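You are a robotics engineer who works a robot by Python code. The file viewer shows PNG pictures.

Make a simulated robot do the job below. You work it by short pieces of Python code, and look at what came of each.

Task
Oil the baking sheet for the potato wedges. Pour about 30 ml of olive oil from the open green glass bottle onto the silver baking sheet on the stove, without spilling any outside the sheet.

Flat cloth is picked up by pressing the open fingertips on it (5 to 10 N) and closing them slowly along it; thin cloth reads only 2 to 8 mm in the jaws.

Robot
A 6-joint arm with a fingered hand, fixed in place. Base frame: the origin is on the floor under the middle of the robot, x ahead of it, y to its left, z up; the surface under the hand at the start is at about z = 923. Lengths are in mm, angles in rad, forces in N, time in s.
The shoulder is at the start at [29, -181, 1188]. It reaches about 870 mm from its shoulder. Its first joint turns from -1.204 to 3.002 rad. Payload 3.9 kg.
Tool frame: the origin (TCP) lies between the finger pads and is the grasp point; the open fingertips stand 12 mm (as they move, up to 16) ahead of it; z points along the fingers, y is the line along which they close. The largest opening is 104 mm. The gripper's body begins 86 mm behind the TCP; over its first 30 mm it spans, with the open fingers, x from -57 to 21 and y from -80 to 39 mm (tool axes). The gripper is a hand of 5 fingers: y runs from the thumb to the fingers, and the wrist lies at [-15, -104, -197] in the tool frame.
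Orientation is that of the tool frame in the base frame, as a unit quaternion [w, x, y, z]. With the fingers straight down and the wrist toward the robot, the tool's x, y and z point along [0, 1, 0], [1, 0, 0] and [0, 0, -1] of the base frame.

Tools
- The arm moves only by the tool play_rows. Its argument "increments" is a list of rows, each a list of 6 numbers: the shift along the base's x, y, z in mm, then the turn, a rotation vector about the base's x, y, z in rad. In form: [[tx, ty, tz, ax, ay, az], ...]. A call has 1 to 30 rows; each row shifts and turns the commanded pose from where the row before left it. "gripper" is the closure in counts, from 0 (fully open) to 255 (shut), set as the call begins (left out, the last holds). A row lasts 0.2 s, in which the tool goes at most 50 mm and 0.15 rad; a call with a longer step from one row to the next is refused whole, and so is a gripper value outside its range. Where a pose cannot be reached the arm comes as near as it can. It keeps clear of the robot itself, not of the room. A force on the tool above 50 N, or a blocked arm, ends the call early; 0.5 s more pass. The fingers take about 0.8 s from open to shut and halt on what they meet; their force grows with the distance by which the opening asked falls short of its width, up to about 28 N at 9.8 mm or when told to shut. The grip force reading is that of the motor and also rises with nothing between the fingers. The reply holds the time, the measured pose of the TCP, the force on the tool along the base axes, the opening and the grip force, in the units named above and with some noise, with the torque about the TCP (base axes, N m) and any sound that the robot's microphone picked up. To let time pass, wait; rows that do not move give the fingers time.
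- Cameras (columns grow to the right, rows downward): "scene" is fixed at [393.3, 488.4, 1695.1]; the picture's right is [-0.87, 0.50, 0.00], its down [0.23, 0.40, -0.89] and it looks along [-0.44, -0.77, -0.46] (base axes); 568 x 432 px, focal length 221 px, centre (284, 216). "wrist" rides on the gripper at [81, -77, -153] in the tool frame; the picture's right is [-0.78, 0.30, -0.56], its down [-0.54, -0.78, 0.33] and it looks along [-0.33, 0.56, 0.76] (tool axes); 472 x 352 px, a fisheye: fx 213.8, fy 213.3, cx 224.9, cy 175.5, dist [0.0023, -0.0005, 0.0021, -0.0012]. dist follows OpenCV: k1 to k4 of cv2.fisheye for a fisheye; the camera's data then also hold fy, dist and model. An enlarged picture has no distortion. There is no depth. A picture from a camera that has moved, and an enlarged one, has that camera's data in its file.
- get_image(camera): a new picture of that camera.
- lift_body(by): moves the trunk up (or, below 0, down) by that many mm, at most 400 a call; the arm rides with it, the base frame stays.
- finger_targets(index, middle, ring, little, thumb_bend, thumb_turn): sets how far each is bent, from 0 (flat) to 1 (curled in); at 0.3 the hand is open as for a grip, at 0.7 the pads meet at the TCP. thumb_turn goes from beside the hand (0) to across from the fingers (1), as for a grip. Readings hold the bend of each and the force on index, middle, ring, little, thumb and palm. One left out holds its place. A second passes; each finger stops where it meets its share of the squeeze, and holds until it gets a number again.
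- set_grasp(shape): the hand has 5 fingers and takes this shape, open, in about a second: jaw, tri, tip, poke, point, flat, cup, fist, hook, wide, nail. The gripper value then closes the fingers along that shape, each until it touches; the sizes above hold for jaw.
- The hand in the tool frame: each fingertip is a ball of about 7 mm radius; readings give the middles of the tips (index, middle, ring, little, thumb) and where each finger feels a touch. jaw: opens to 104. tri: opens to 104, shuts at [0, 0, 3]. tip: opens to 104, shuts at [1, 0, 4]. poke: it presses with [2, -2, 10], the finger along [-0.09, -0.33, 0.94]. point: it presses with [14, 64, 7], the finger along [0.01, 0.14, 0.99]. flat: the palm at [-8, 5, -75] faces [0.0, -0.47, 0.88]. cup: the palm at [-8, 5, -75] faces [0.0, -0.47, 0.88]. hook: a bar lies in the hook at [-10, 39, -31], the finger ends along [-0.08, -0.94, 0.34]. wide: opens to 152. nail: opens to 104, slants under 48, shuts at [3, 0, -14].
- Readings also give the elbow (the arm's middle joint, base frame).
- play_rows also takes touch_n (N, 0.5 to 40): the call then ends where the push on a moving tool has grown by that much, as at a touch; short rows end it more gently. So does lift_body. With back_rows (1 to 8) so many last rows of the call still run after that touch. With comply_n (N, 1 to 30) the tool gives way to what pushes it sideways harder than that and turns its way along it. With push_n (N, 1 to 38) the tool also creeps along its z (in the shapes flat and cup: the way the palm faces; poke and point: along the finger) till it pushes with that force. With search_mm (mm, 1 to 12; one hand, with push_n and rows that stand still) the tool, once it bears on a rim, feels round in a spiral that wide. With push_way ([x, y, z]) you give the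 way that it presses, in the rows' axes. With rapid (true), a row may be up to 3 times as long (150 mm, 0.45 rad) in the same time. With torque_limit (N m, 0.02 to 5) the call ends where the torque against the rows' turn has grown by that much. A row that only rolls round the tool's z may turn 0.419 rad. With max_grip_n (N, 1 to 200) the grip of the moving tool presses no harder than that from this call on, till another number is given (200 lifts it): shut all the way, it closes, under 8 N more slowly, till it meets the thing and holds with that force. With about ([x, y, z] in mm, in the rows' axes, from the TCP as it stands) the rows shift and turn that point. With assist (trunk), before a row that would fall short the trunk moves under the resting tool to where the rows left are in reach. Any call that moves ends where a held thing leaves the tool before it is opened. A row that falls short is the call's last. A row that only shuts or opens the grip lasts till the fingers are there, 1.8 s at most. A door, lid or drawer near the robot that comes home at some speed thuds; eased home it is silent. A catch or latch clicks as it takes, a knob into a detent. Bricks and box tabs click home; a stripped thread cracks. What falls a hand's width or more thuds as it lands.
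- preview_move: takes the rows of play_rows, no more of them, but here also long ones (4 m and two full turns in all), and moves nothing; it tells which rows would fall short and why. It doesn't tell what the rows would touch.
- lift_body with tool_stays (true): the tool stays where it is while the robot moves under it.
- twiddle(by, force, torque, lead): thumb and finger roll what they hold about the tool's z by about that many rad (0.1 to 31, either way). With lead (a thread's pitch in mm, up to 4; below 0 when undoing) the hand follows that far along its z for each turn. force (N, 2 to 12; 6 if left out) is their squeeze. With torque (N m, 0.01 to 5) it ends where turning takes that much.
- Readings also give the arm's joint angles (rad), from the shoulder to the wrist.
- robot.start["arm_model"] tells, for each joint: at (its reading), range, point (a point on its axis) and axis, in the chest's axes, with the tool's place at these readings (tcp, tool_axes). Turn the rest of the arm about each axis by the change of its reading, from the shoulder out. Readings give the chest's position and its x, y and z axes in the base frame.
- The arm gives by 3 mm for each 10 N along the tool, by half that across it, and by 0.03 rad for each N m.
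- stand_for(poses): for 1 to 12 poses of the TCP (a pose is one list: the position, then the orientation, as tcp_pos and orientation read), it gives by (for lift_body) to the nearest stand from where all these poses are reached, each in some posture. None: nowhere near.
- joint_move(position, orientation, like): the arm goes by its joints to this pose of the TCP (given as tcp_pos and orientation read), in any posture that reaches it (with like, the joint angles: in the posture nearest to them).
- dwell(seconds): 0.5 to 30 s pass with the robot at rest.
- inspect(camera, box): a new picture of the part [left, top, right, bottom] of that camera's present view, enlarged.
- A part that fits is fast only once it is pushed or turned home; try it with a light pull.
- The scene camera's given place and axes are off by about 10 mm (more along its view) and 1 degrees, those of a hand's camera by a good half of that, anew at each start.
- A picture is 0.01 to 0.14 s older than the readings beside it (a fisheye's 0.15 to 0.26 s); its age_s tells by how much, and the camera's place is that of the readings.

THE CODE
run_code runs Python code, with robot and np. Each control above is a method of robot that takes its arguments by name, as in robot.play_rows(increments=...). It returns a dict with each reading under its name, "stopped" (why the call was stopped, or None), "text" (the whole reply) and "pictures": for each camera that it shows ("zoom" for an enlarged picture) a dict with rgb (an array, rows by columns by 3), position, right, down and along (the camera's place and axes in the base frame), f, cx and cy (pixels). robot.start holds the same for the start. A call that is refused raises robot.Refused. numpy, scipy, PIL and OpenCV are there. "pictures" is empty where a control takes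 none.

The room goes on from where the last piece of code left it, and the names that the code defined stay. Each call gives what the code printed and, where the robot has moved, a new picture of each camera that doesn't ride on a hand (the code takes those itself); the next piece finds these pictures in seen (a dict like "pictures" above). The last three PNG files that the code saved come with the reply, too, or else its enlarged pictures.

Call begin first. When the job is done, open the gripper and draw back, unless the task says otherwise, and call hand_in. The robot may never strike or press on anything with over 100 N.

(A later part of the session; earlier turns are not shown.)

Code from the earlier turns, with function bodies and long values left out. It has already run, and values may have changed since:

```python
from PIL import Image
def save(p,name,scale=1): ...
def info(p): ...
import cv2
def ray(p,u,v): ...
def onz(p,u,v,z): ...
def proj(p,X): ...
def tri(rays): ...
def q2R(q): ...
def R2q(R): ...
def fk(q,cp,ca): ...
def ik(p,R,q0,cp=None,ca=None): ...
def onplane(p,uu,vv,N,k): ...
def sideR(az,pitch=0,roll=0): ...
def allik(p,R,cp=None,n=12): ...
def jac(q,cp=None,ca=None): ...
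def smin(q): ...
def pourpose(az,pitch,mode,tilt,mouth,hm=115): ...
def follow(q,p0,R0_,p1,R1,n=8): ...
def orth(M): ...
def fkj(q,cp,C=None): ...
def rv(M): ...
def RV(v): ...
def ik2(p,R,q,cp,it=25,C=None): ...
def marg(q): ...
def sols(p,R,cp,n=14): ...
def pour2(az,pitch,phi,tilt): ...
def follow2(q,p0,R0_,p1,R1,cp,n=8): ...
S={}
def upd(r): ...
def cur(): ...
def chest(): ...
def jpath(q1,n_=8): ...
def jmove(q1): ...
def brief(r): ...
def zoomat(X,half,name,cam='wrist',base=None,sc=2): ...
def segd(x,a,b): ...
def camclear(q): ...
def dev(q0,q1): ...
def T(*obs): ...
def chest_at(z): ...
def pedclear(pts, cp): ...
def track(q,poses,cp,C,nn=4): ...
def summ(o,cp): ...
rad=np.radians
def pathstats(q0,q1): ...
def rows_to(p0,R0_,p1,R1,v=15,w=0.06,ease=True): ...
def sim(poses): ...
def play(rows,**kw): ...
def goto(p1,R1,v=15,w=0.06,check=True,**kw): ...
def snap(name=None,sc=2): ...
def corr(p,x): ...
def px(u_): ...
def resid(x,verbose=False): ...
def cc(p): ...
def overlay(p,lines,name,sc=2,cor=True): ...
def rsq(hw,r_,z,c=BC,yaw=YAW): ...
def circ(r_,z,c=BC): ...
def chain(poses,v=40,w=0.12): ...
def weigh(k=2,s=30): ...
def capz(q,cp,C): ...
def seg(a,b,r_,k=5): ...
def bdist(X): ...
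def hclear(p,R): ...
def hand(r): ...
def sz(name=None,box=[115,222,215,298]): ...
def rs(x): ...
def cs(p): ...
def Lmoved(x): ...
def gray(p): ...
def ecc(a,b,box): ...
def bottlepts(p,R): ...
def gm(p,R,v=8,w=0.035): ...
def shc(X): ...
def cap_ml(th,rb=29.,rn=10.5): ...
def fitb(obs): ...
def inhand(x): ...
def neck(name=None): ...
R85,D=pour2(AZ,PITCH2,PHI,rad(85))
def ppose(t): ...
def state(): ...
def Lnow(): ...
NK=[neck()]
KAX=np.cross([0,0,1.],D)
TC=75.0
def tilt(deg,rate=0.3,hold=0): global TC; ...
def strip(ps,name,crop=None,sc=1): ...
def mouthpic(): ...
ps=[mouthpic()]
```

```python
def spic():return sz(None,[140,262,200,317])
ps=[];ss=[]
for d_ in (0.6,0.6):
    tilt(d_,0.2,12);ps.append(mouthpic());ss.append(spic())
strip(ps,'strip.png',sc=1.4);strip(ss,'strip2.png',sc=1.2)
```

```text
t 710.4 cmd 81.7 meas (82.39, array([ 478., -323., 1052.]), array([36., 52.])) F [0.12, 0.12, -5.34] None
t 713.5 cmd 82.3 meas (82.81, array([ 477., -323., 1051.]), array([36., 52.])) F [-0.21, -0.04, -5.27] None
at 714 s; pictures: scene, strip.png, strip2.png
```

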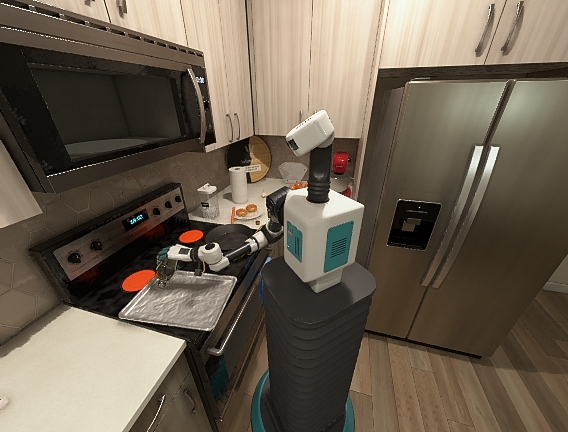

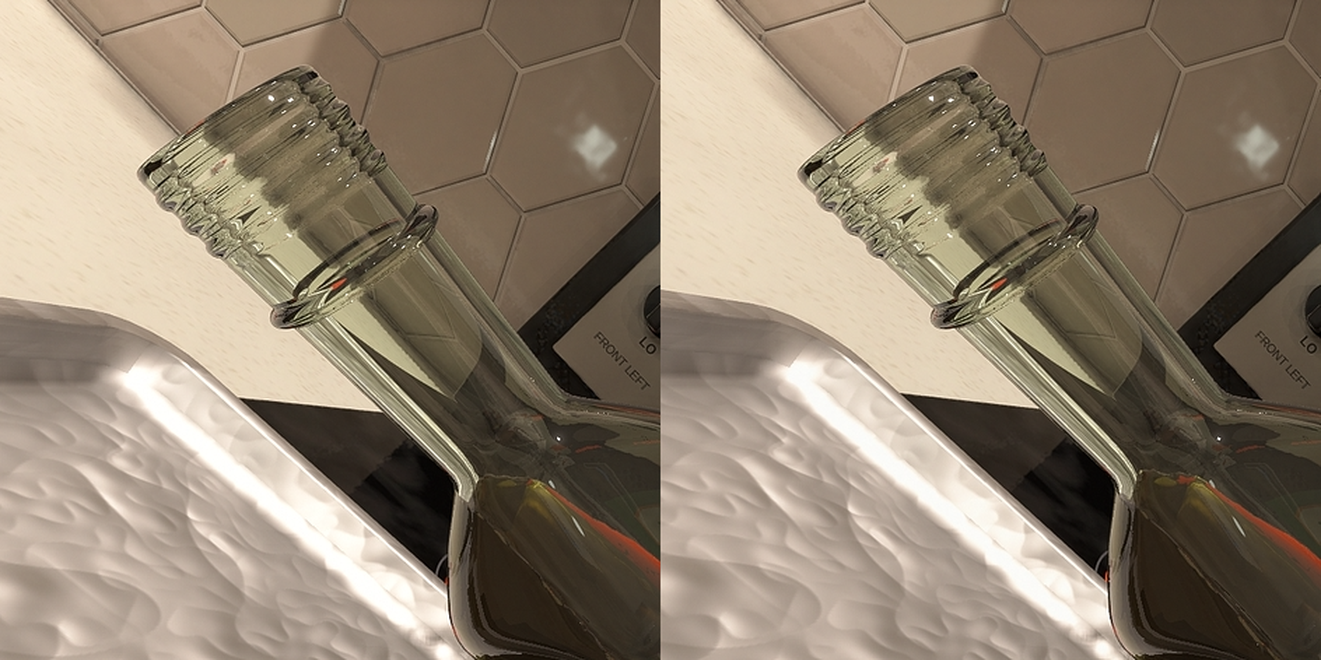

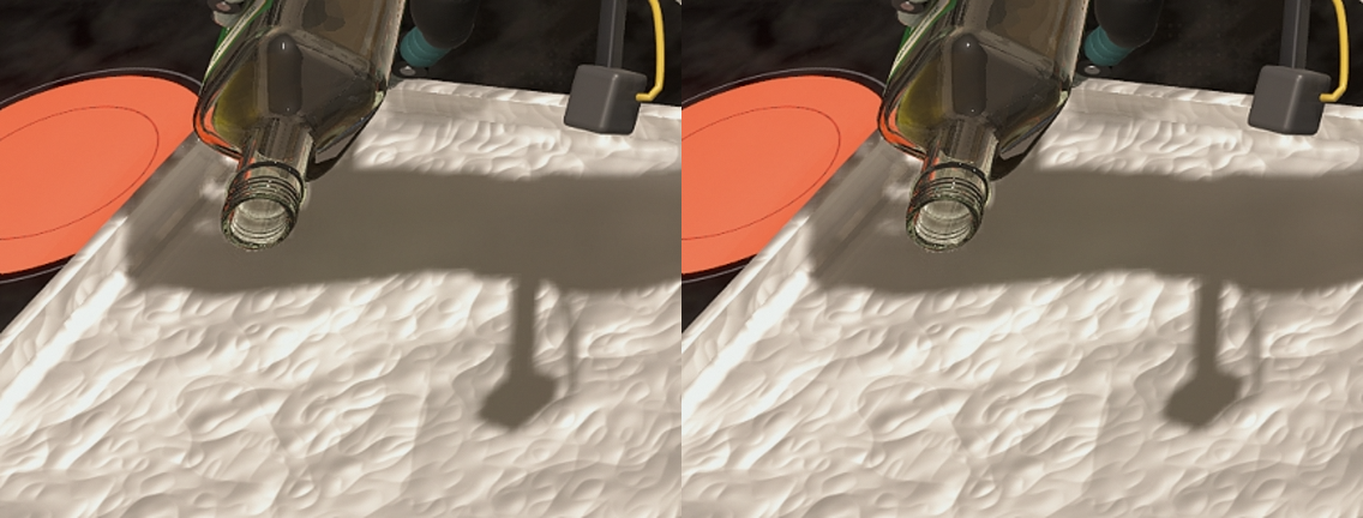

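```python
def yellow(p):
    a=cv2.GaussianBlur(p['rgb'].astype(np.float32),(0,0),1)[215:,150:380]
    m=((a[...,1]-a[...,2])/(a[...,1]+10)>0.27)&(a[...,1]>0.75*a[...,0])&(a[...,1]>50)
    return int(m.sum())
print('dry',yellow(ss[-1]))
def steps(k,d_=0.5,hold=14):
    ps=[];ss=[]
    for i in range(k):
        tilt(d_,0.17,hold);ps.append(mouthpic());ss.append(spic());y=yellow(ss[-1]);print('yellow',y)
        if y>25:break
    strip(ps,'strip.png',sc=1.4);strip(ss,'strip2.png',sc=1.2)
steps(2)
```

```text
dry 0
t 717.0 cmd 82.8 meas (83.18, array([ 477., -323., 1050.]), array([35., 52.])) F [0.01, 0.2, -5.39] None
yellow 0
t 720.5 cmd 83.3 meas (83.78, array([ 477., -323., 1048.]), array([36., 52.])) F [0.0, -0.04, -5.39] None
yellow 0
at 721 s; pictures: scene, strip.png, strip2.png
```

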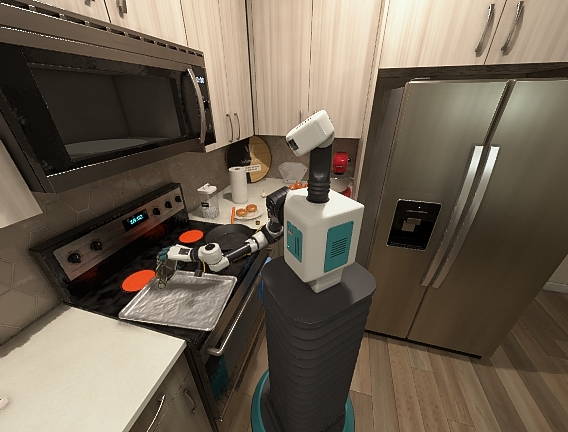

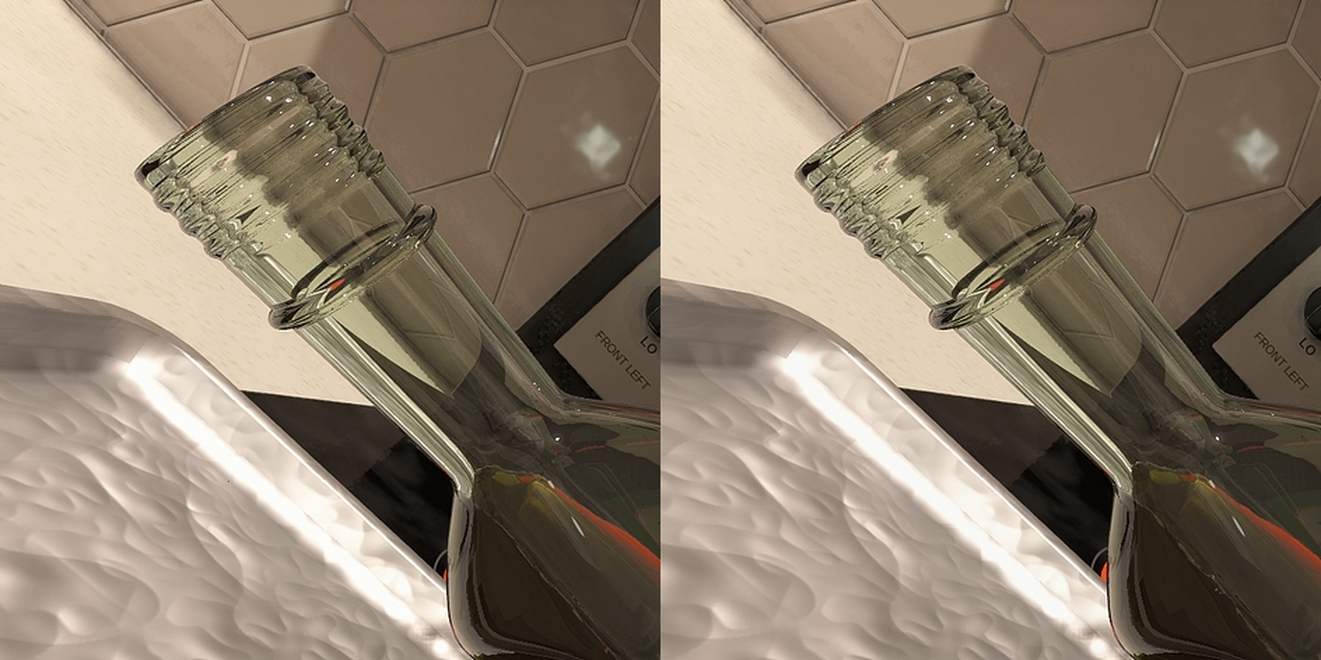

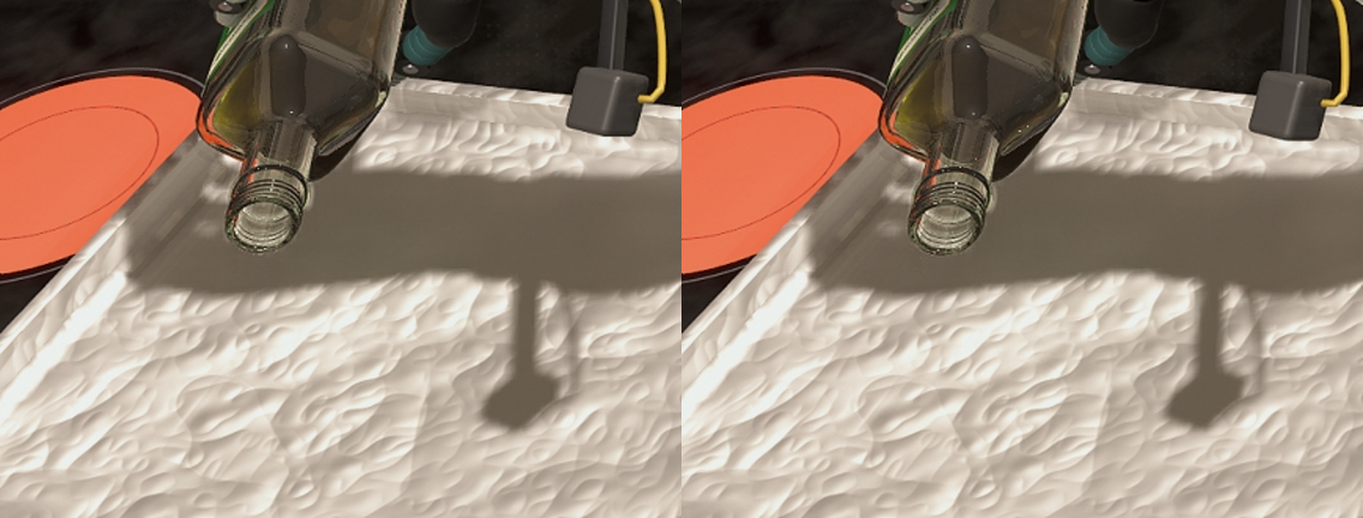

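```python
steps(2)
```

```text
t 724.0 cmd 83.8 meas (84.21, array([ 477., -323., 1047.]), array([36., 52.])) F [0.02, -0.05, -5.33] None
yellow 0
t 727.5 cmd 84.3 meas (84.88, array([ 477., -323., 1043.]), array([35., 52.])) F [-0.11, 0.16, -5.37] None
yellow 0
at 728 s; pictures: scene, strip.png, strip2.png
```

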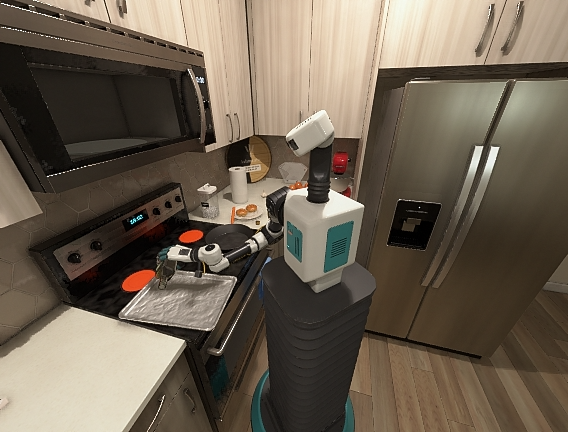

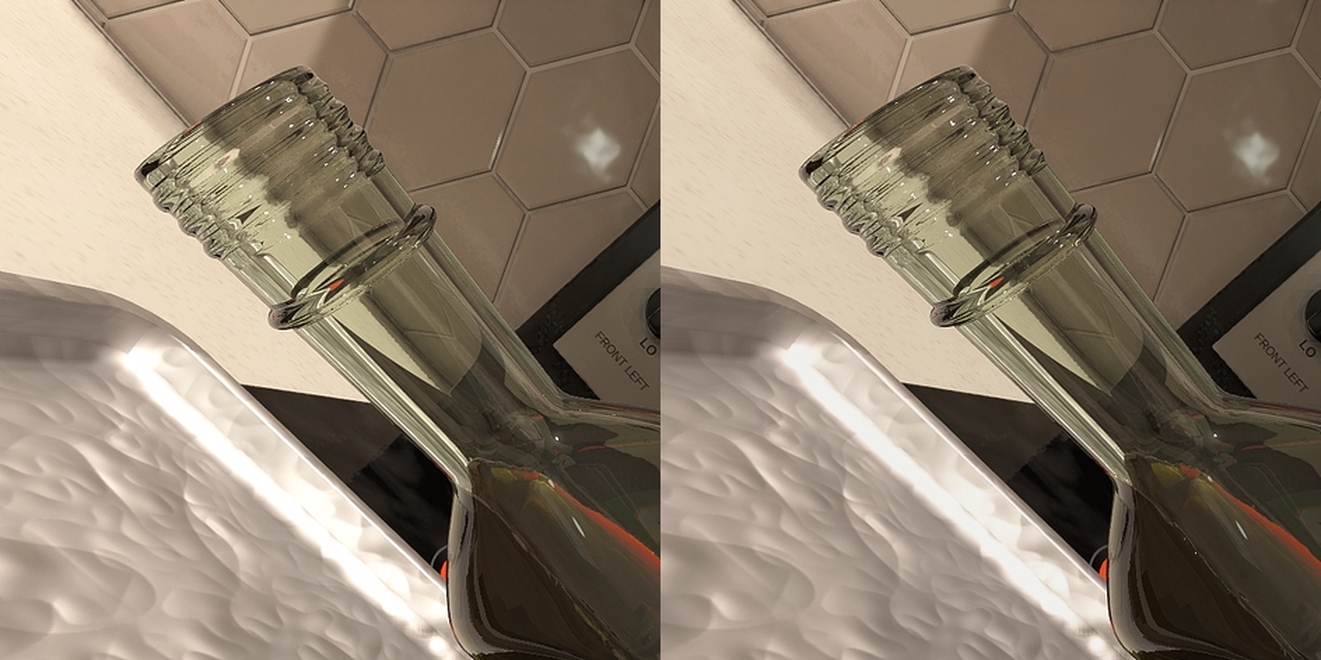

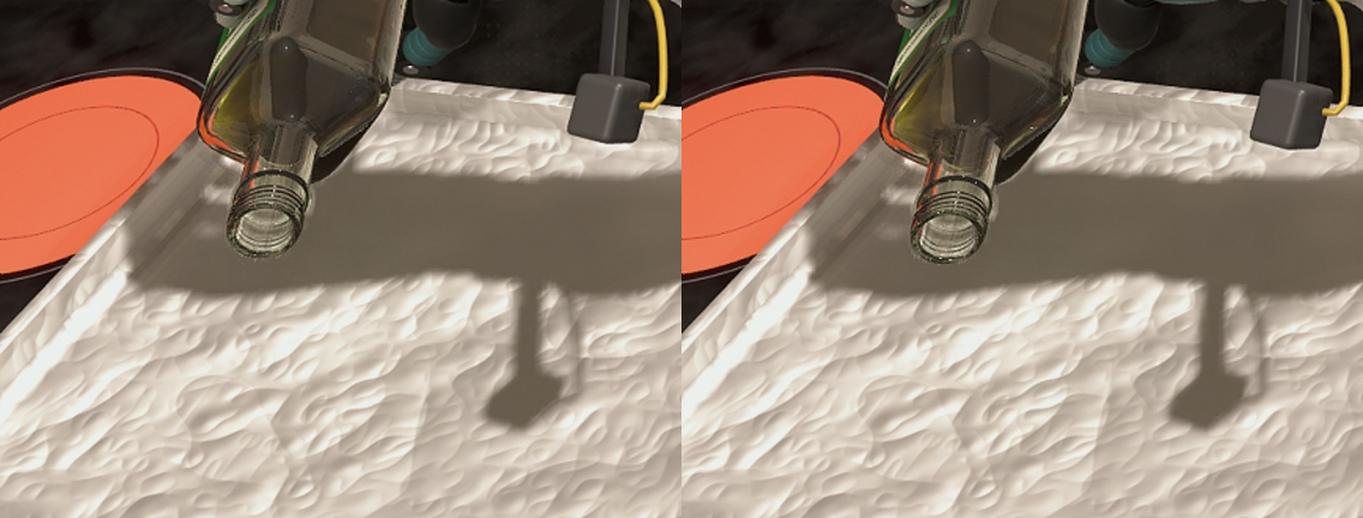

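```python
steps(2)
```

```text
t 731.4 cmd 84.8 meas (85.25, array([ 477., -322., 1042.]), array([35., 53.])) F [-0.07, -0.1, -5.33] None
yellow 0
t 734.9 cmd 85.3 meas (85.76, array([ 477., -322., 1041.]), array([35., 52.])) F [0.14, -0.01, -5.4] None
yellow 0
at 735 s; pictures: scene, strip.png, strip2.png
```

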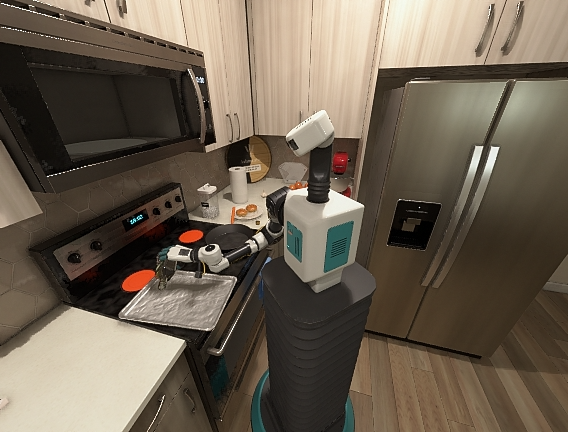

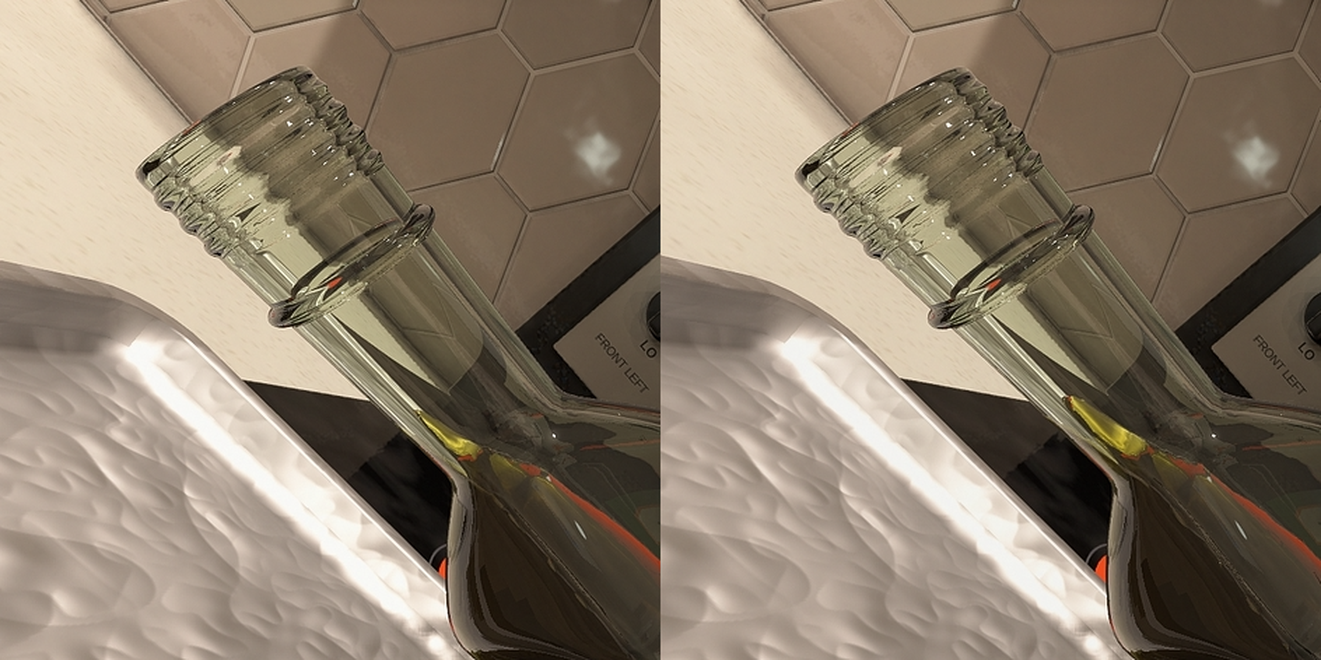

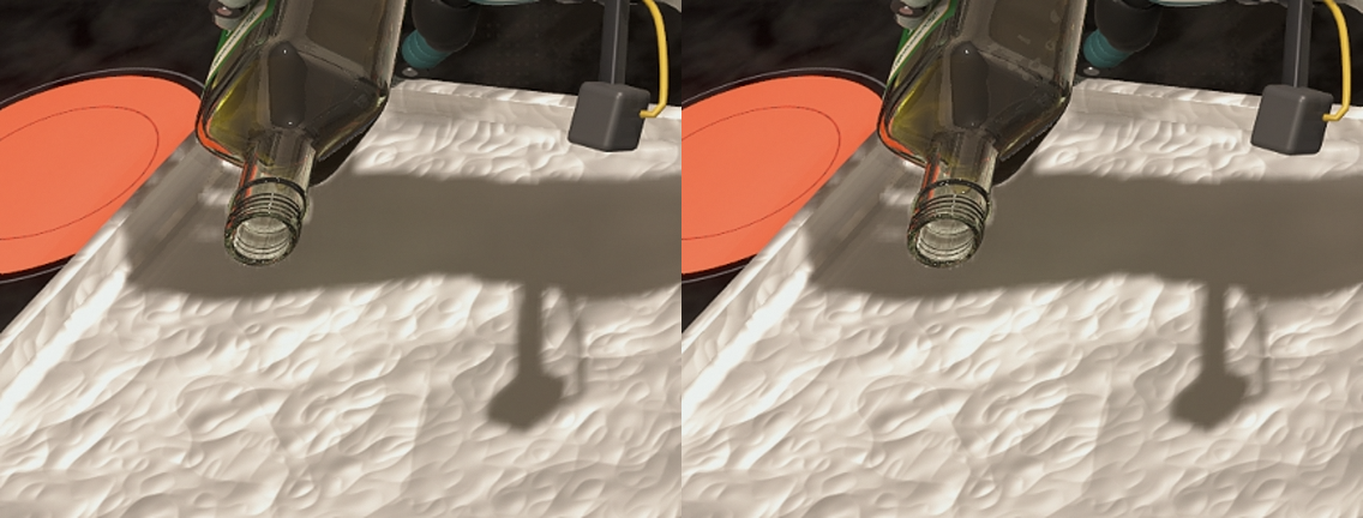

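```python
steps(2)
```

```text
t 738.4 cmd 85.8 meas (86.2, array([ 477., -322., 1040.]), array([35., 53.])) F [0.06, 0.11, -5.54] None
yellow 0
t 741.9 cmd 86.3 meas (86.78, array([ 477., -323., 1041.]), array([36., 52.])) F [0.04, -0.17, -5.31] None
yellow 1
at 742 s; pictures: scene, strip.png, strip2.png
```

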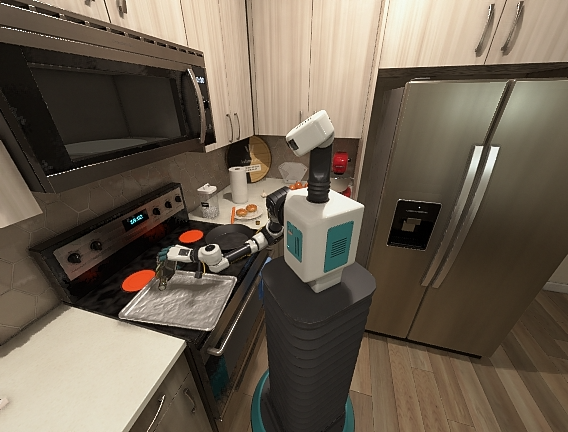

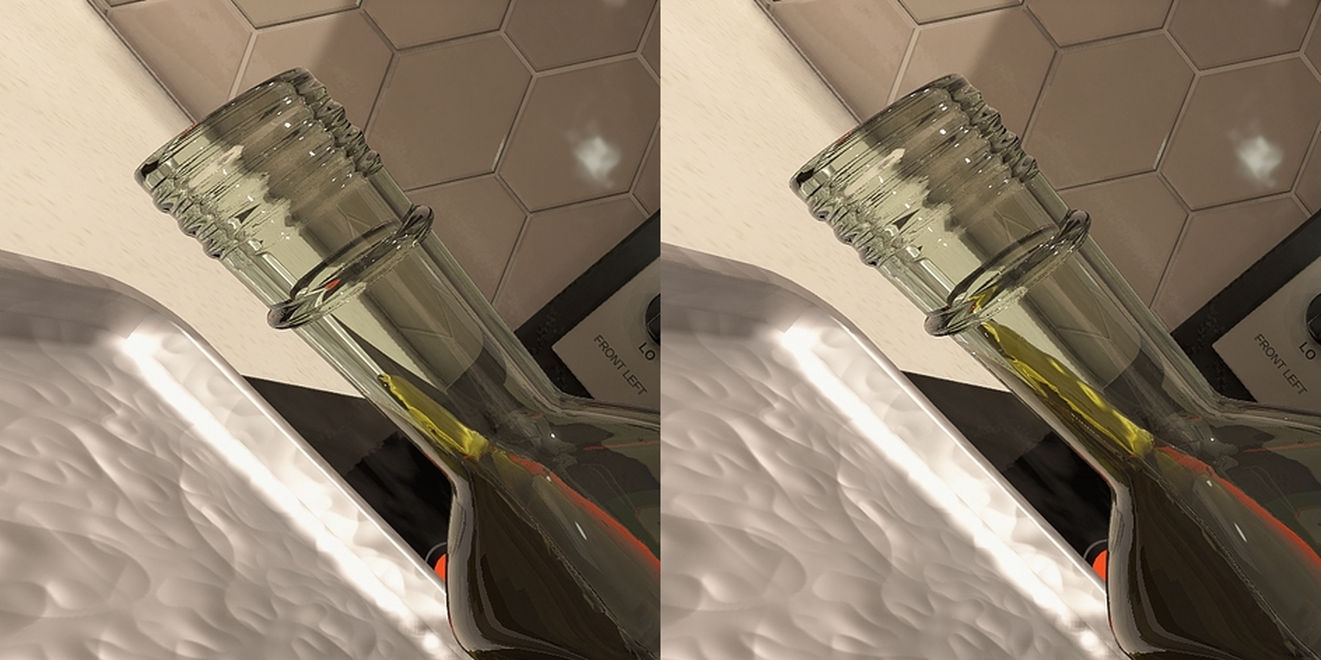

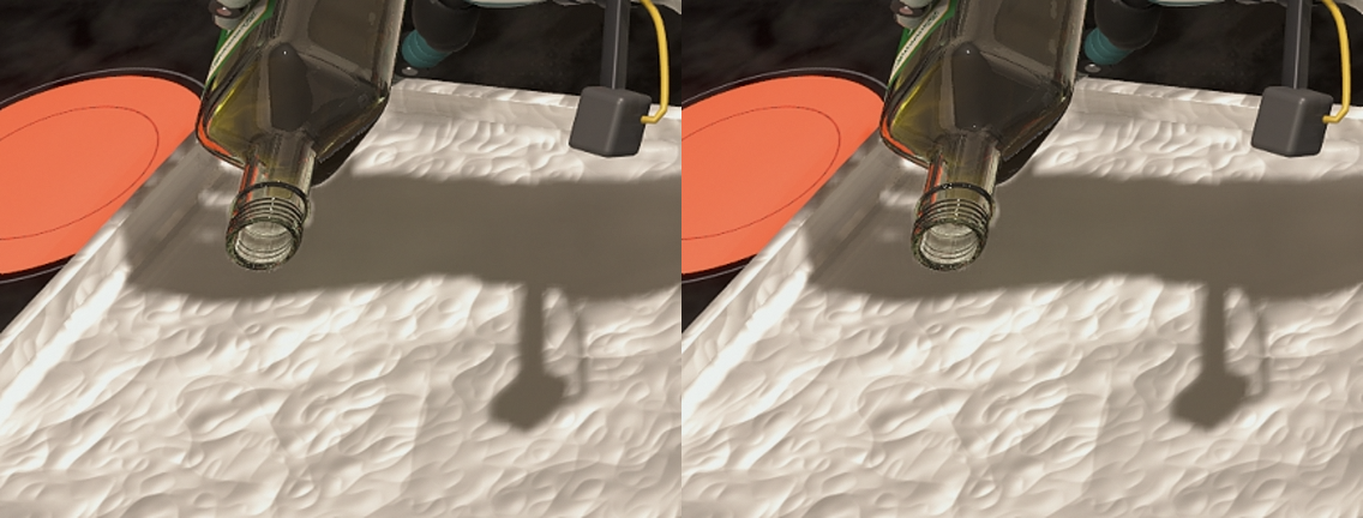

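```python
def spic():return sz(None,[135,265,205,325])
def pulse(up,hold_s,back=3.0,rate=0.25):
    tilt(up,rate,0);ps=[];ss=[]
    for i in range(int(hold_s)):
        r=upd(robot.dwell(seconds=1))
        if i in (0,int(hold_s)-1):ps.append(mouthpic());ss.append(spic())
    print('peak',state(),r['time_s'])
    tilt(-back,0.75,6);ps.append(mouthpic());ss.append(spic())
    strip(ps,'strip.png',sc=1.3);strip(ss,'strip2.png',sc=1.1)
pulse(0.5,3)
```

```text
t 742.6 cmd 86.8 meas (87.43, array([ 477., -321., 1037.]), array([34., 54.])) F None None
peak (87.43, array([ 477., -321., 1037.]), array([34., 54.])) 745.6
t 747.7 cmd 83.8 meas (84.25, array([ 476., -322., 1046.]), array([34., 52.])) F [-0.05, 0.0, -5.32] None
at 748 s; pictures: scene, strip.png, strip2.png
```

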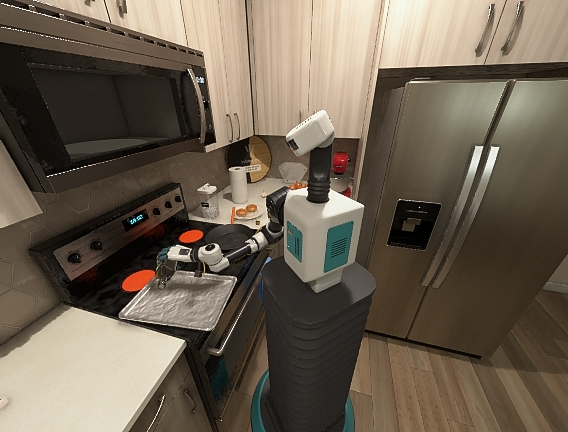

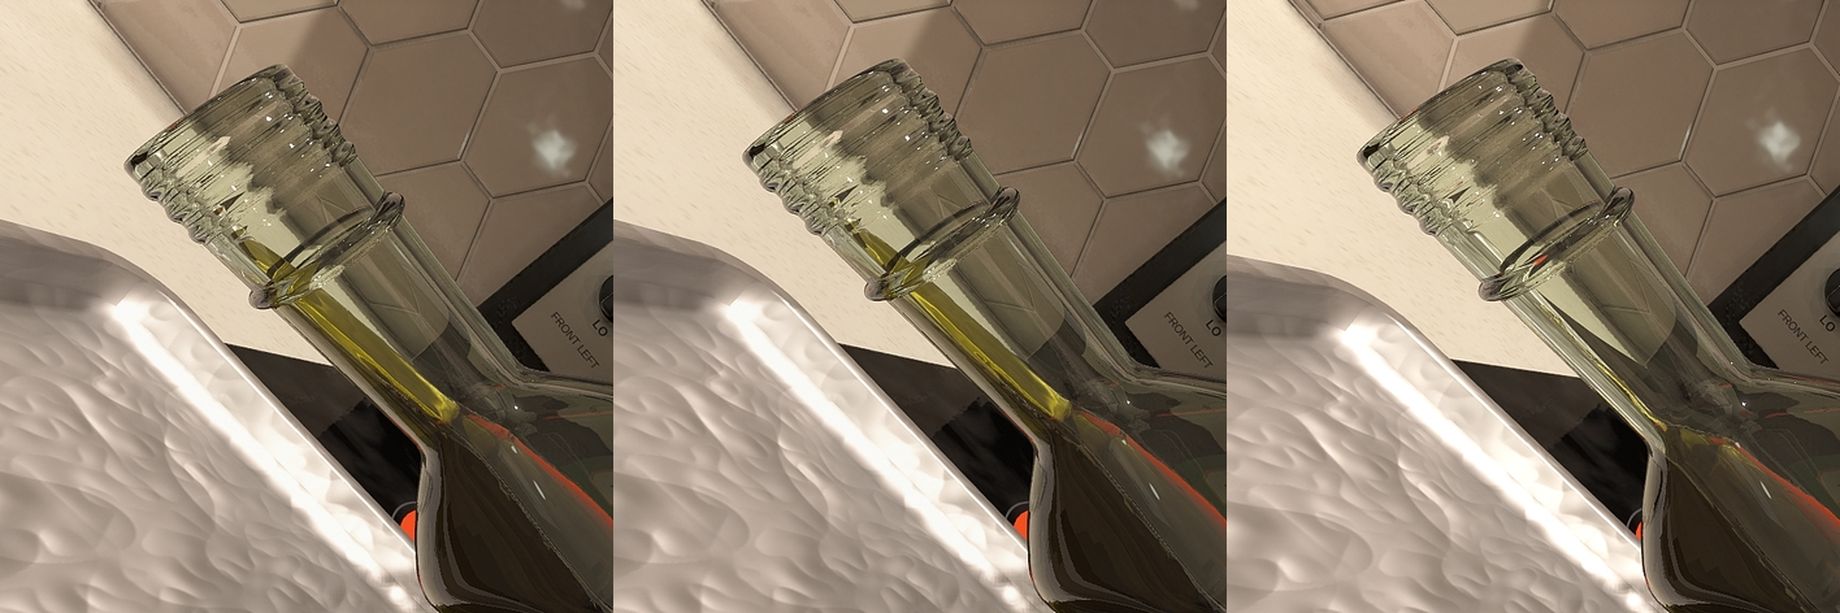

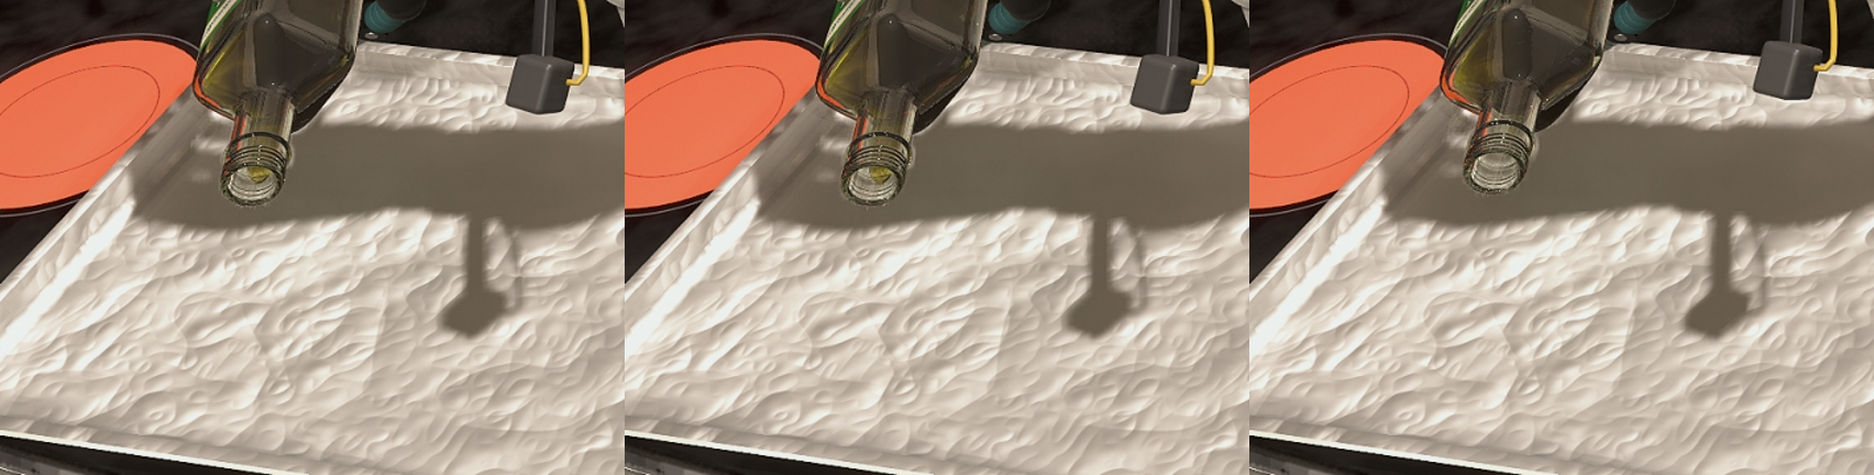

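```python
tilt(2.5,0.35,2)
pulse(1.6,4)
```

```text
t 750.1 cmd 86.3 meas (86.67, array([ 478., -322., 1041.]), array([36., 53.])) F [0.11, -0.1, -5.45] None
t 751.8 cmd 87.9 meas (88.42, array([ 478., -323., 1037.]), array([36., 53.])) F None None
peak (88.42, array([ 478., -323., 1037.]), array([36., 53.])) 755.8
t 757.9 cmd 84.9 meas (85.56, array([ 477., -323., 1043.]), array([36., 53.])) F [0.03, -0.12, -5.2] None
at 758 s; pictures: scene, strip.png, strip2.png
```

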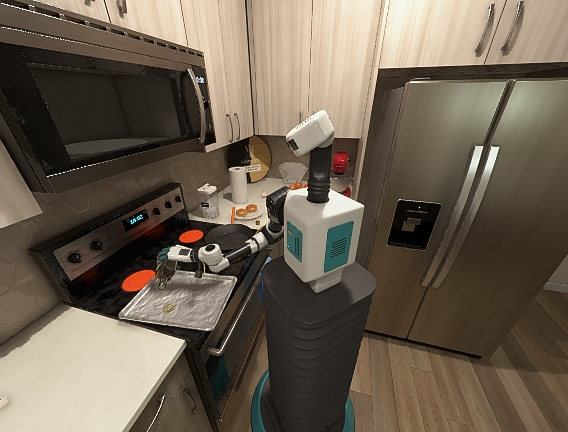

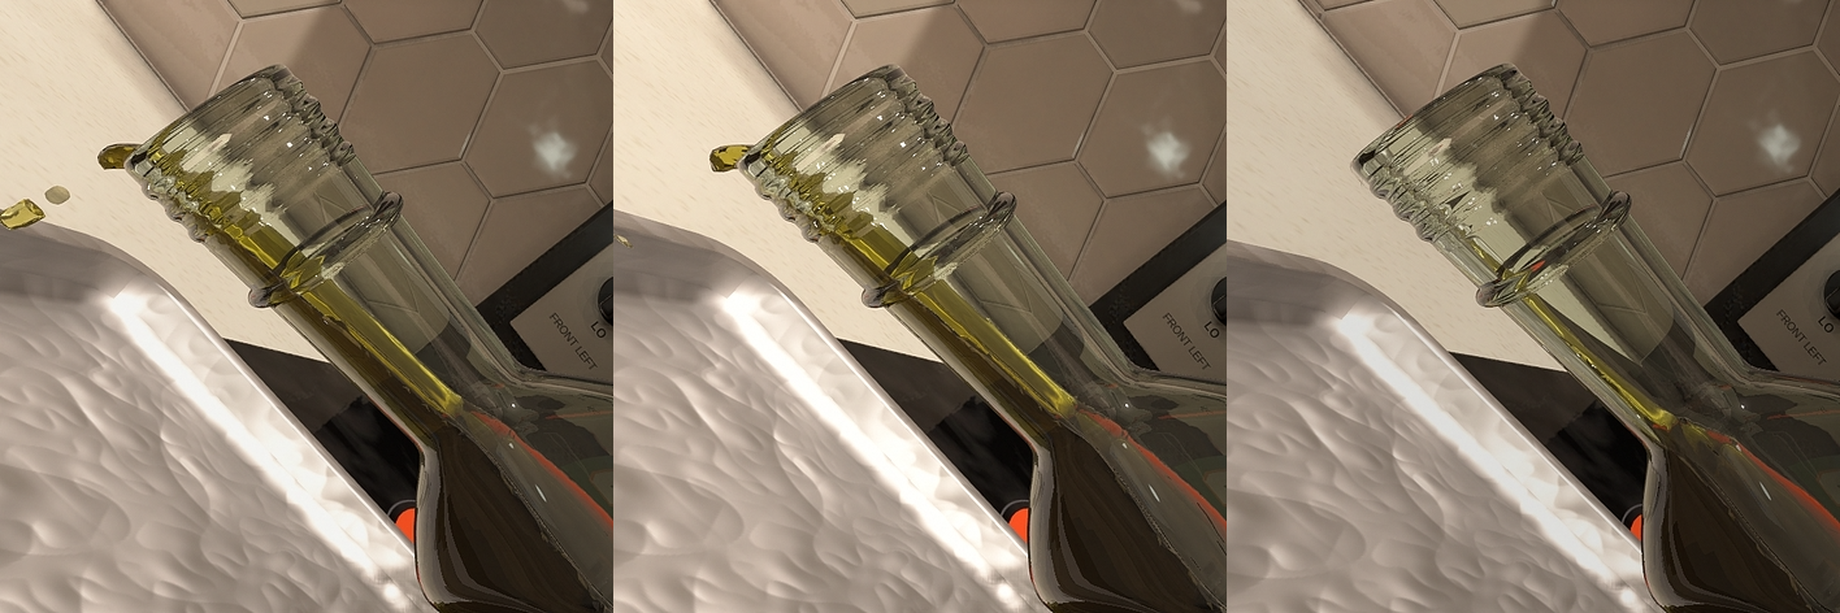

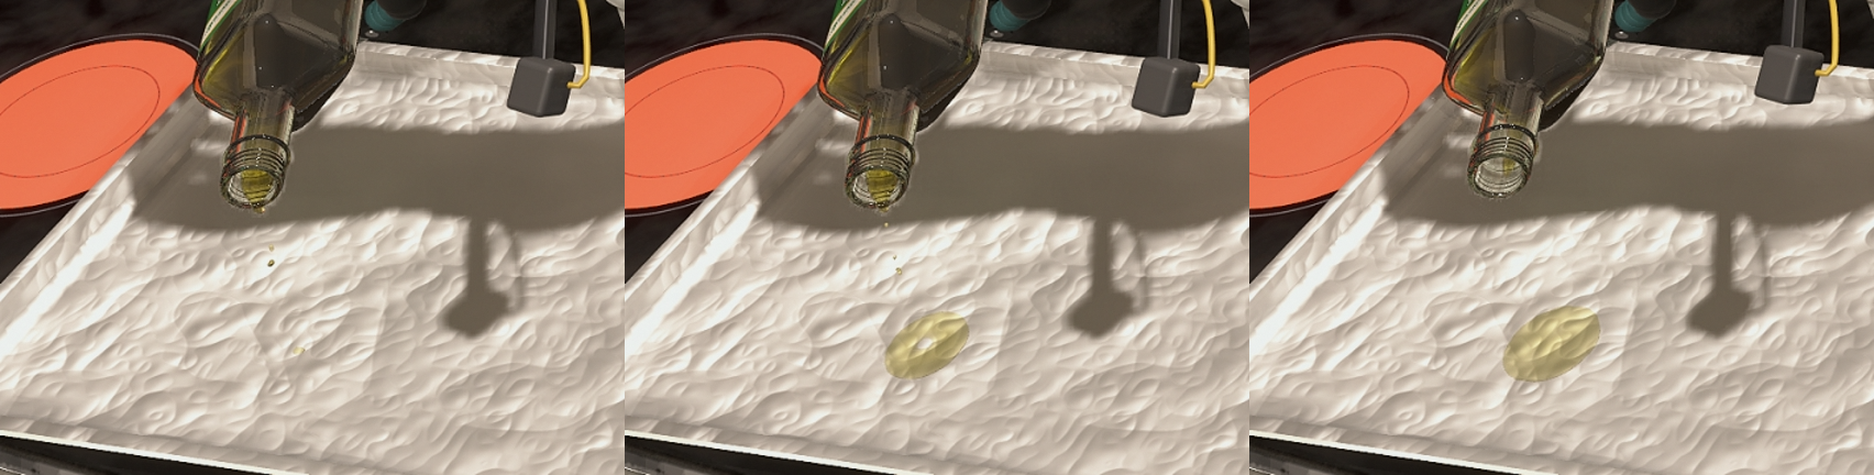

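```python
def puddle(name=None):
    p=sz(None,[135,280,215,335]);a=cv2.GaussianBlur(p['rgb'].astype(np.float32),(0,0),1)
    m=(((a[...,1]-a[...,2])/(a[...,1]+10)>0.17)&(a[...,1]>0.8*a[...,0])&(a[...,1]>50)).astype(np.uint8)
    m=cv2.morphologyEx(m,cv2.MORPH_CLOSE,np.ones((5,5),np.uint8))
    cn=max(cv2.findContours(m,cv2.RETR_EXTERNAL,cv2.CHAIN_APPROX_NONE)[0],key=cv2.contourArea)[:,0]
    X=np.array([onz(cs(p),u_,v_,925) for u_,v_ in cn]);A=cv2.contourArea(X[:,:2].astype(np.float32))
    im=p['rgb'].astype(np.uint8).copy();cv2.polylines(im,[cn],True,(255,0,0),1)
    if name:Image.fromarray(im).resize((im.shape[1]*2,im.shape[0]*2),Image.LANCZOS).save(name)
    print('puddle area',round(A),'r',round(np.sqrt(A/np.pi),1),'centre',shc(X.mean(0)));return A
A1=puddle()
tilt(1.9,0.35,2)
pulse(1.8,6,back=3.5)
A2=puddle('pud.png')
Wa=weigh(2);print('ml',(5.392+Wa[:,2].mean())/9.81/0.915*1000);hand(S);puddle()
```

```text
puddle area 2365 r 27.4 centre [154. -77.]
t 759.6 cmd 86.8 meas (86.95, array([ 477., -322., 1040.]), array([35., 53.])) F [-0.11, 0.0, -5.23] None
t 761.3 cmd 88.6 meas (88.79, array([ 477., -322., 1035.]), array([35., 53.])) F None None
peak (88.79, array([ 477., -322., 1035.]), array([35., 53.])) 767.4
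t 769.6 cmd 85.1 meas (85.43, array([ 476., -322., 1043.]), array([34., 52.])) F [0.19, 0.06, -5.28] None
puddle area 2252 r 26.8 centre [37. 58.]
t 829.6 Fz [-5.33 -5.3 ] mean [-0.015 -0.01  -5.315]
ml 8.578288018805484
{'grip_width': 50.8, 'grasp_force': 28.0, 'finger forces': [14.6, 6.5, 4.3, 0.0, 29.1, 0.1], 'touch': [[6.6, 28.5, 4.0], [-10.8, 27.0, 3.9], [-26.8, 27.0, 0.8], None, [0.6, -37.8, 3.4]], 'ft_torque': [0.01, 0.01, 0.01], 'mean force': [0.01, 0.03, -5.3]}
puddle area 2025 r 25.4 centre [37. 58.]
at 830 s; pictures: scene, strip.png, strip2.png, pud.png
```

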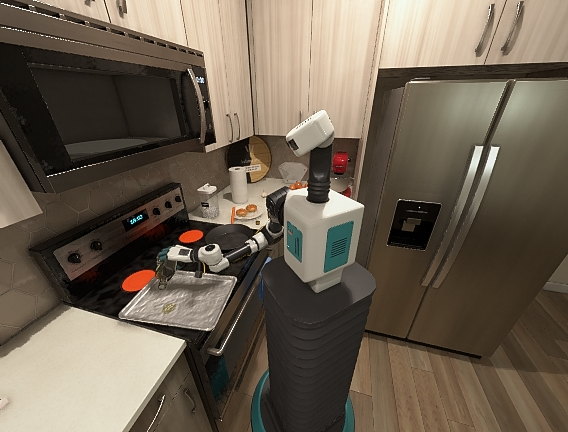

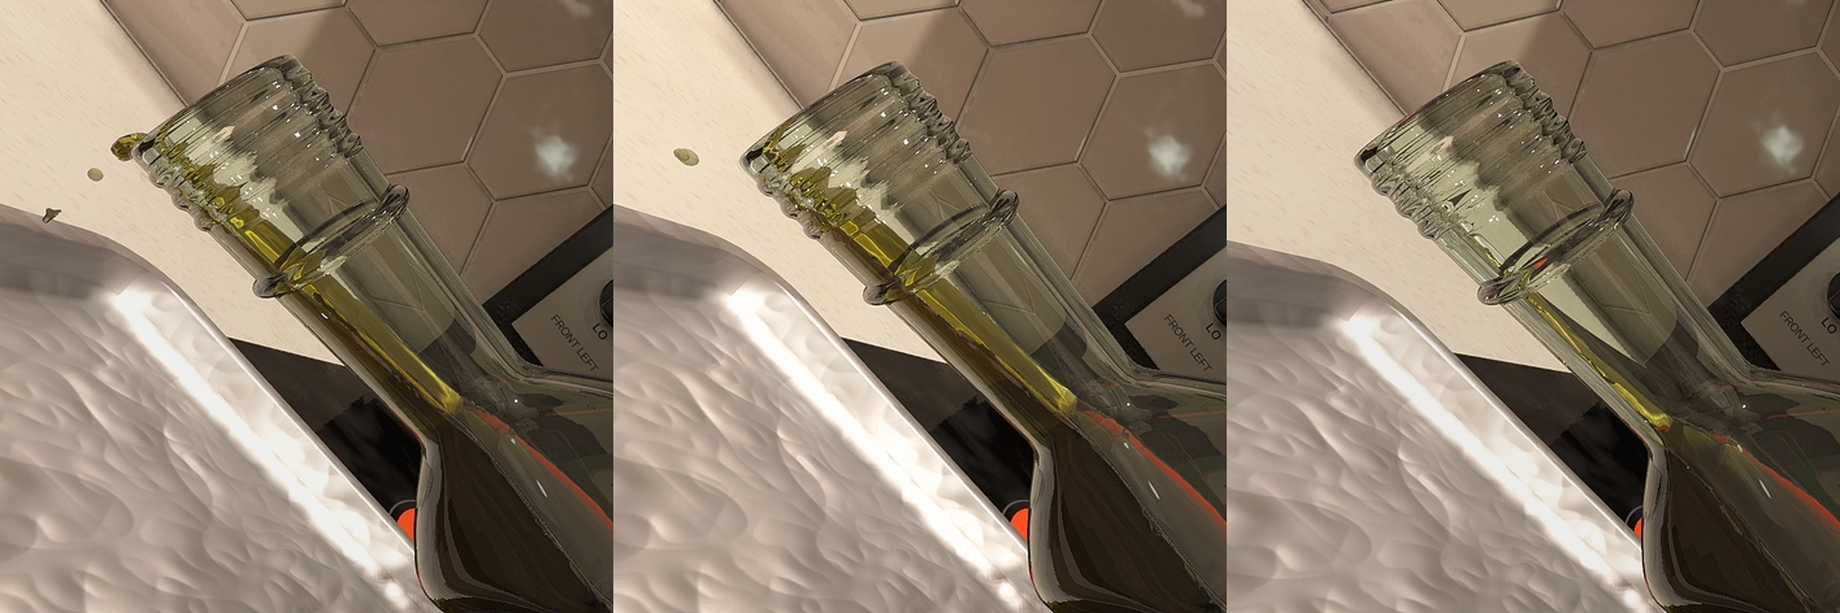

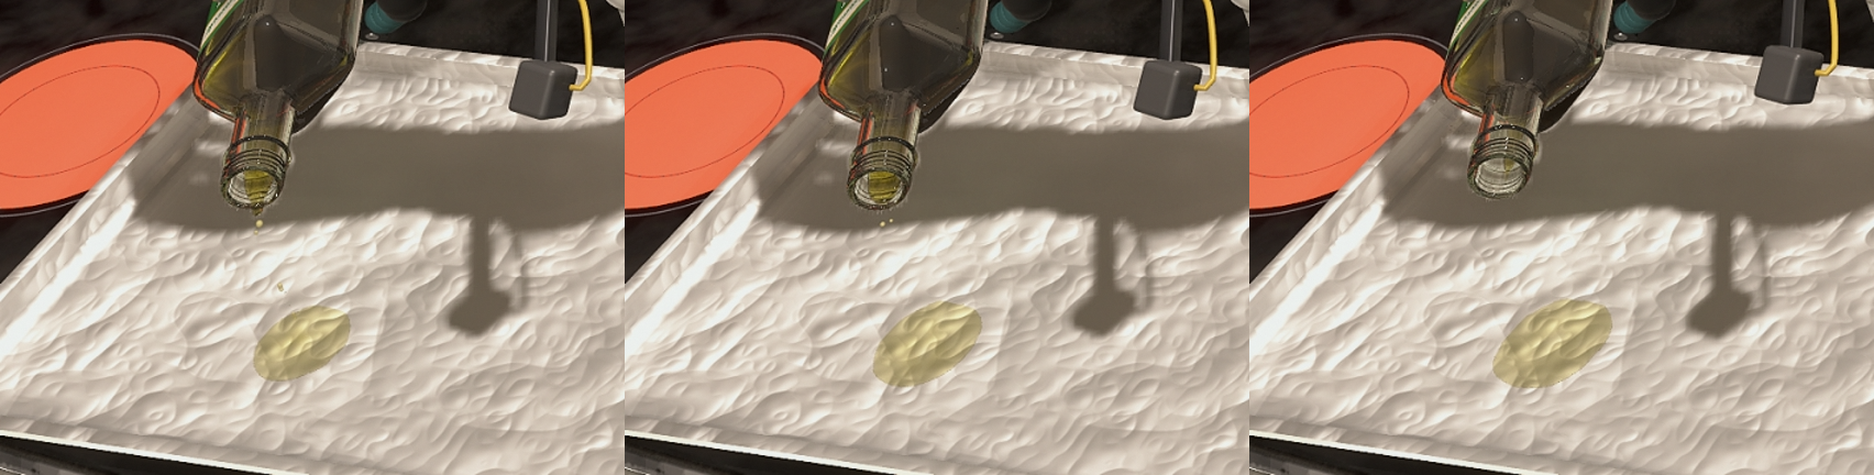

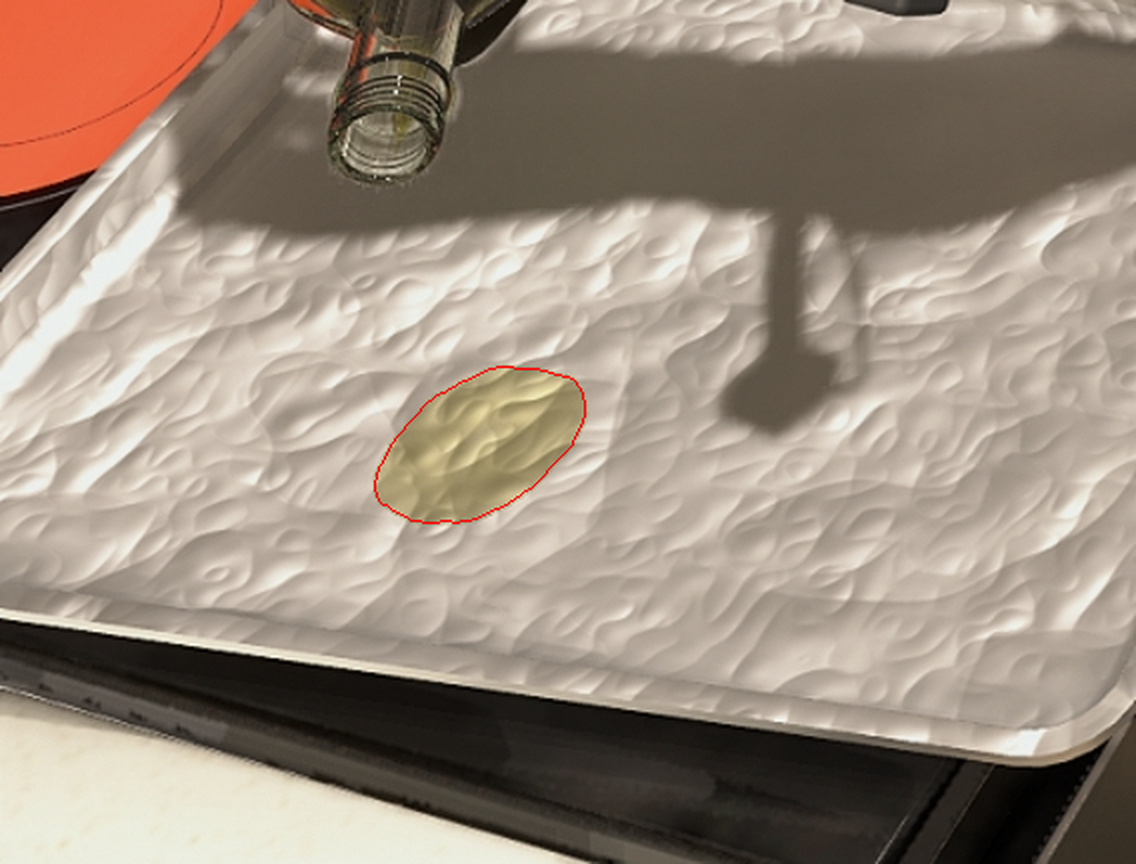

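```python
tilt(2.2,0.35,2)
pulse(2.0,5,back=3.7)
A3=puddle('pud.png')
Wb=weigh(3);print('ml',(5.392+Wb[:,2].mean())/9.81/0.915*1000);hand(S);A3=puddle()
```

```text
t 831.5 cmd 87.3 meas (87.71, array([ 477., -322., 1038.]), array([35., 53.])) F [0.11, -0.4, -5.02] None
t 833.3 cmd 89.3 meas (89.7, array([ 477., -321., 1032.]), array([35., 53.])) F None None
peak (89.62, array([ 477., -321., 1032.]), array([35., 54.])) 838.4
t 840.7 cmd 85.6 meas (86.04, array([ 477., -321., 1042.]), array([35., 53.])) F [0.1, 0.2, -4.96] None
puddle area 11507 r 60.5 centre [38. 66.]
t 930.9 Fz [-5.17 -5.18 -5.17] mean [-0.03   0.007 -5.173]
ml 24.360852555568638
{'grip_width': 51.8, 'grasp_force': 27.3, 'finger forces': [14.1, 6.6, 3.7, 0.0, 27.9, 0.0], 'touch': [[6.2, 28.3, 3.9], [-11.1, 27.0, 4.9], [-26.8, 26.8, -0.3], None, [0.3, -38.7, 2.8]], 'ft_torque': [-0.03, -0.01, -0.02], 'mean force': [-0.06, 0.02, -5.17]}
puddle area 12133 r 62.1 centre [38. 67.]
at 931 s; pictures: scene, strip.png, strip2.png, pud.png
```

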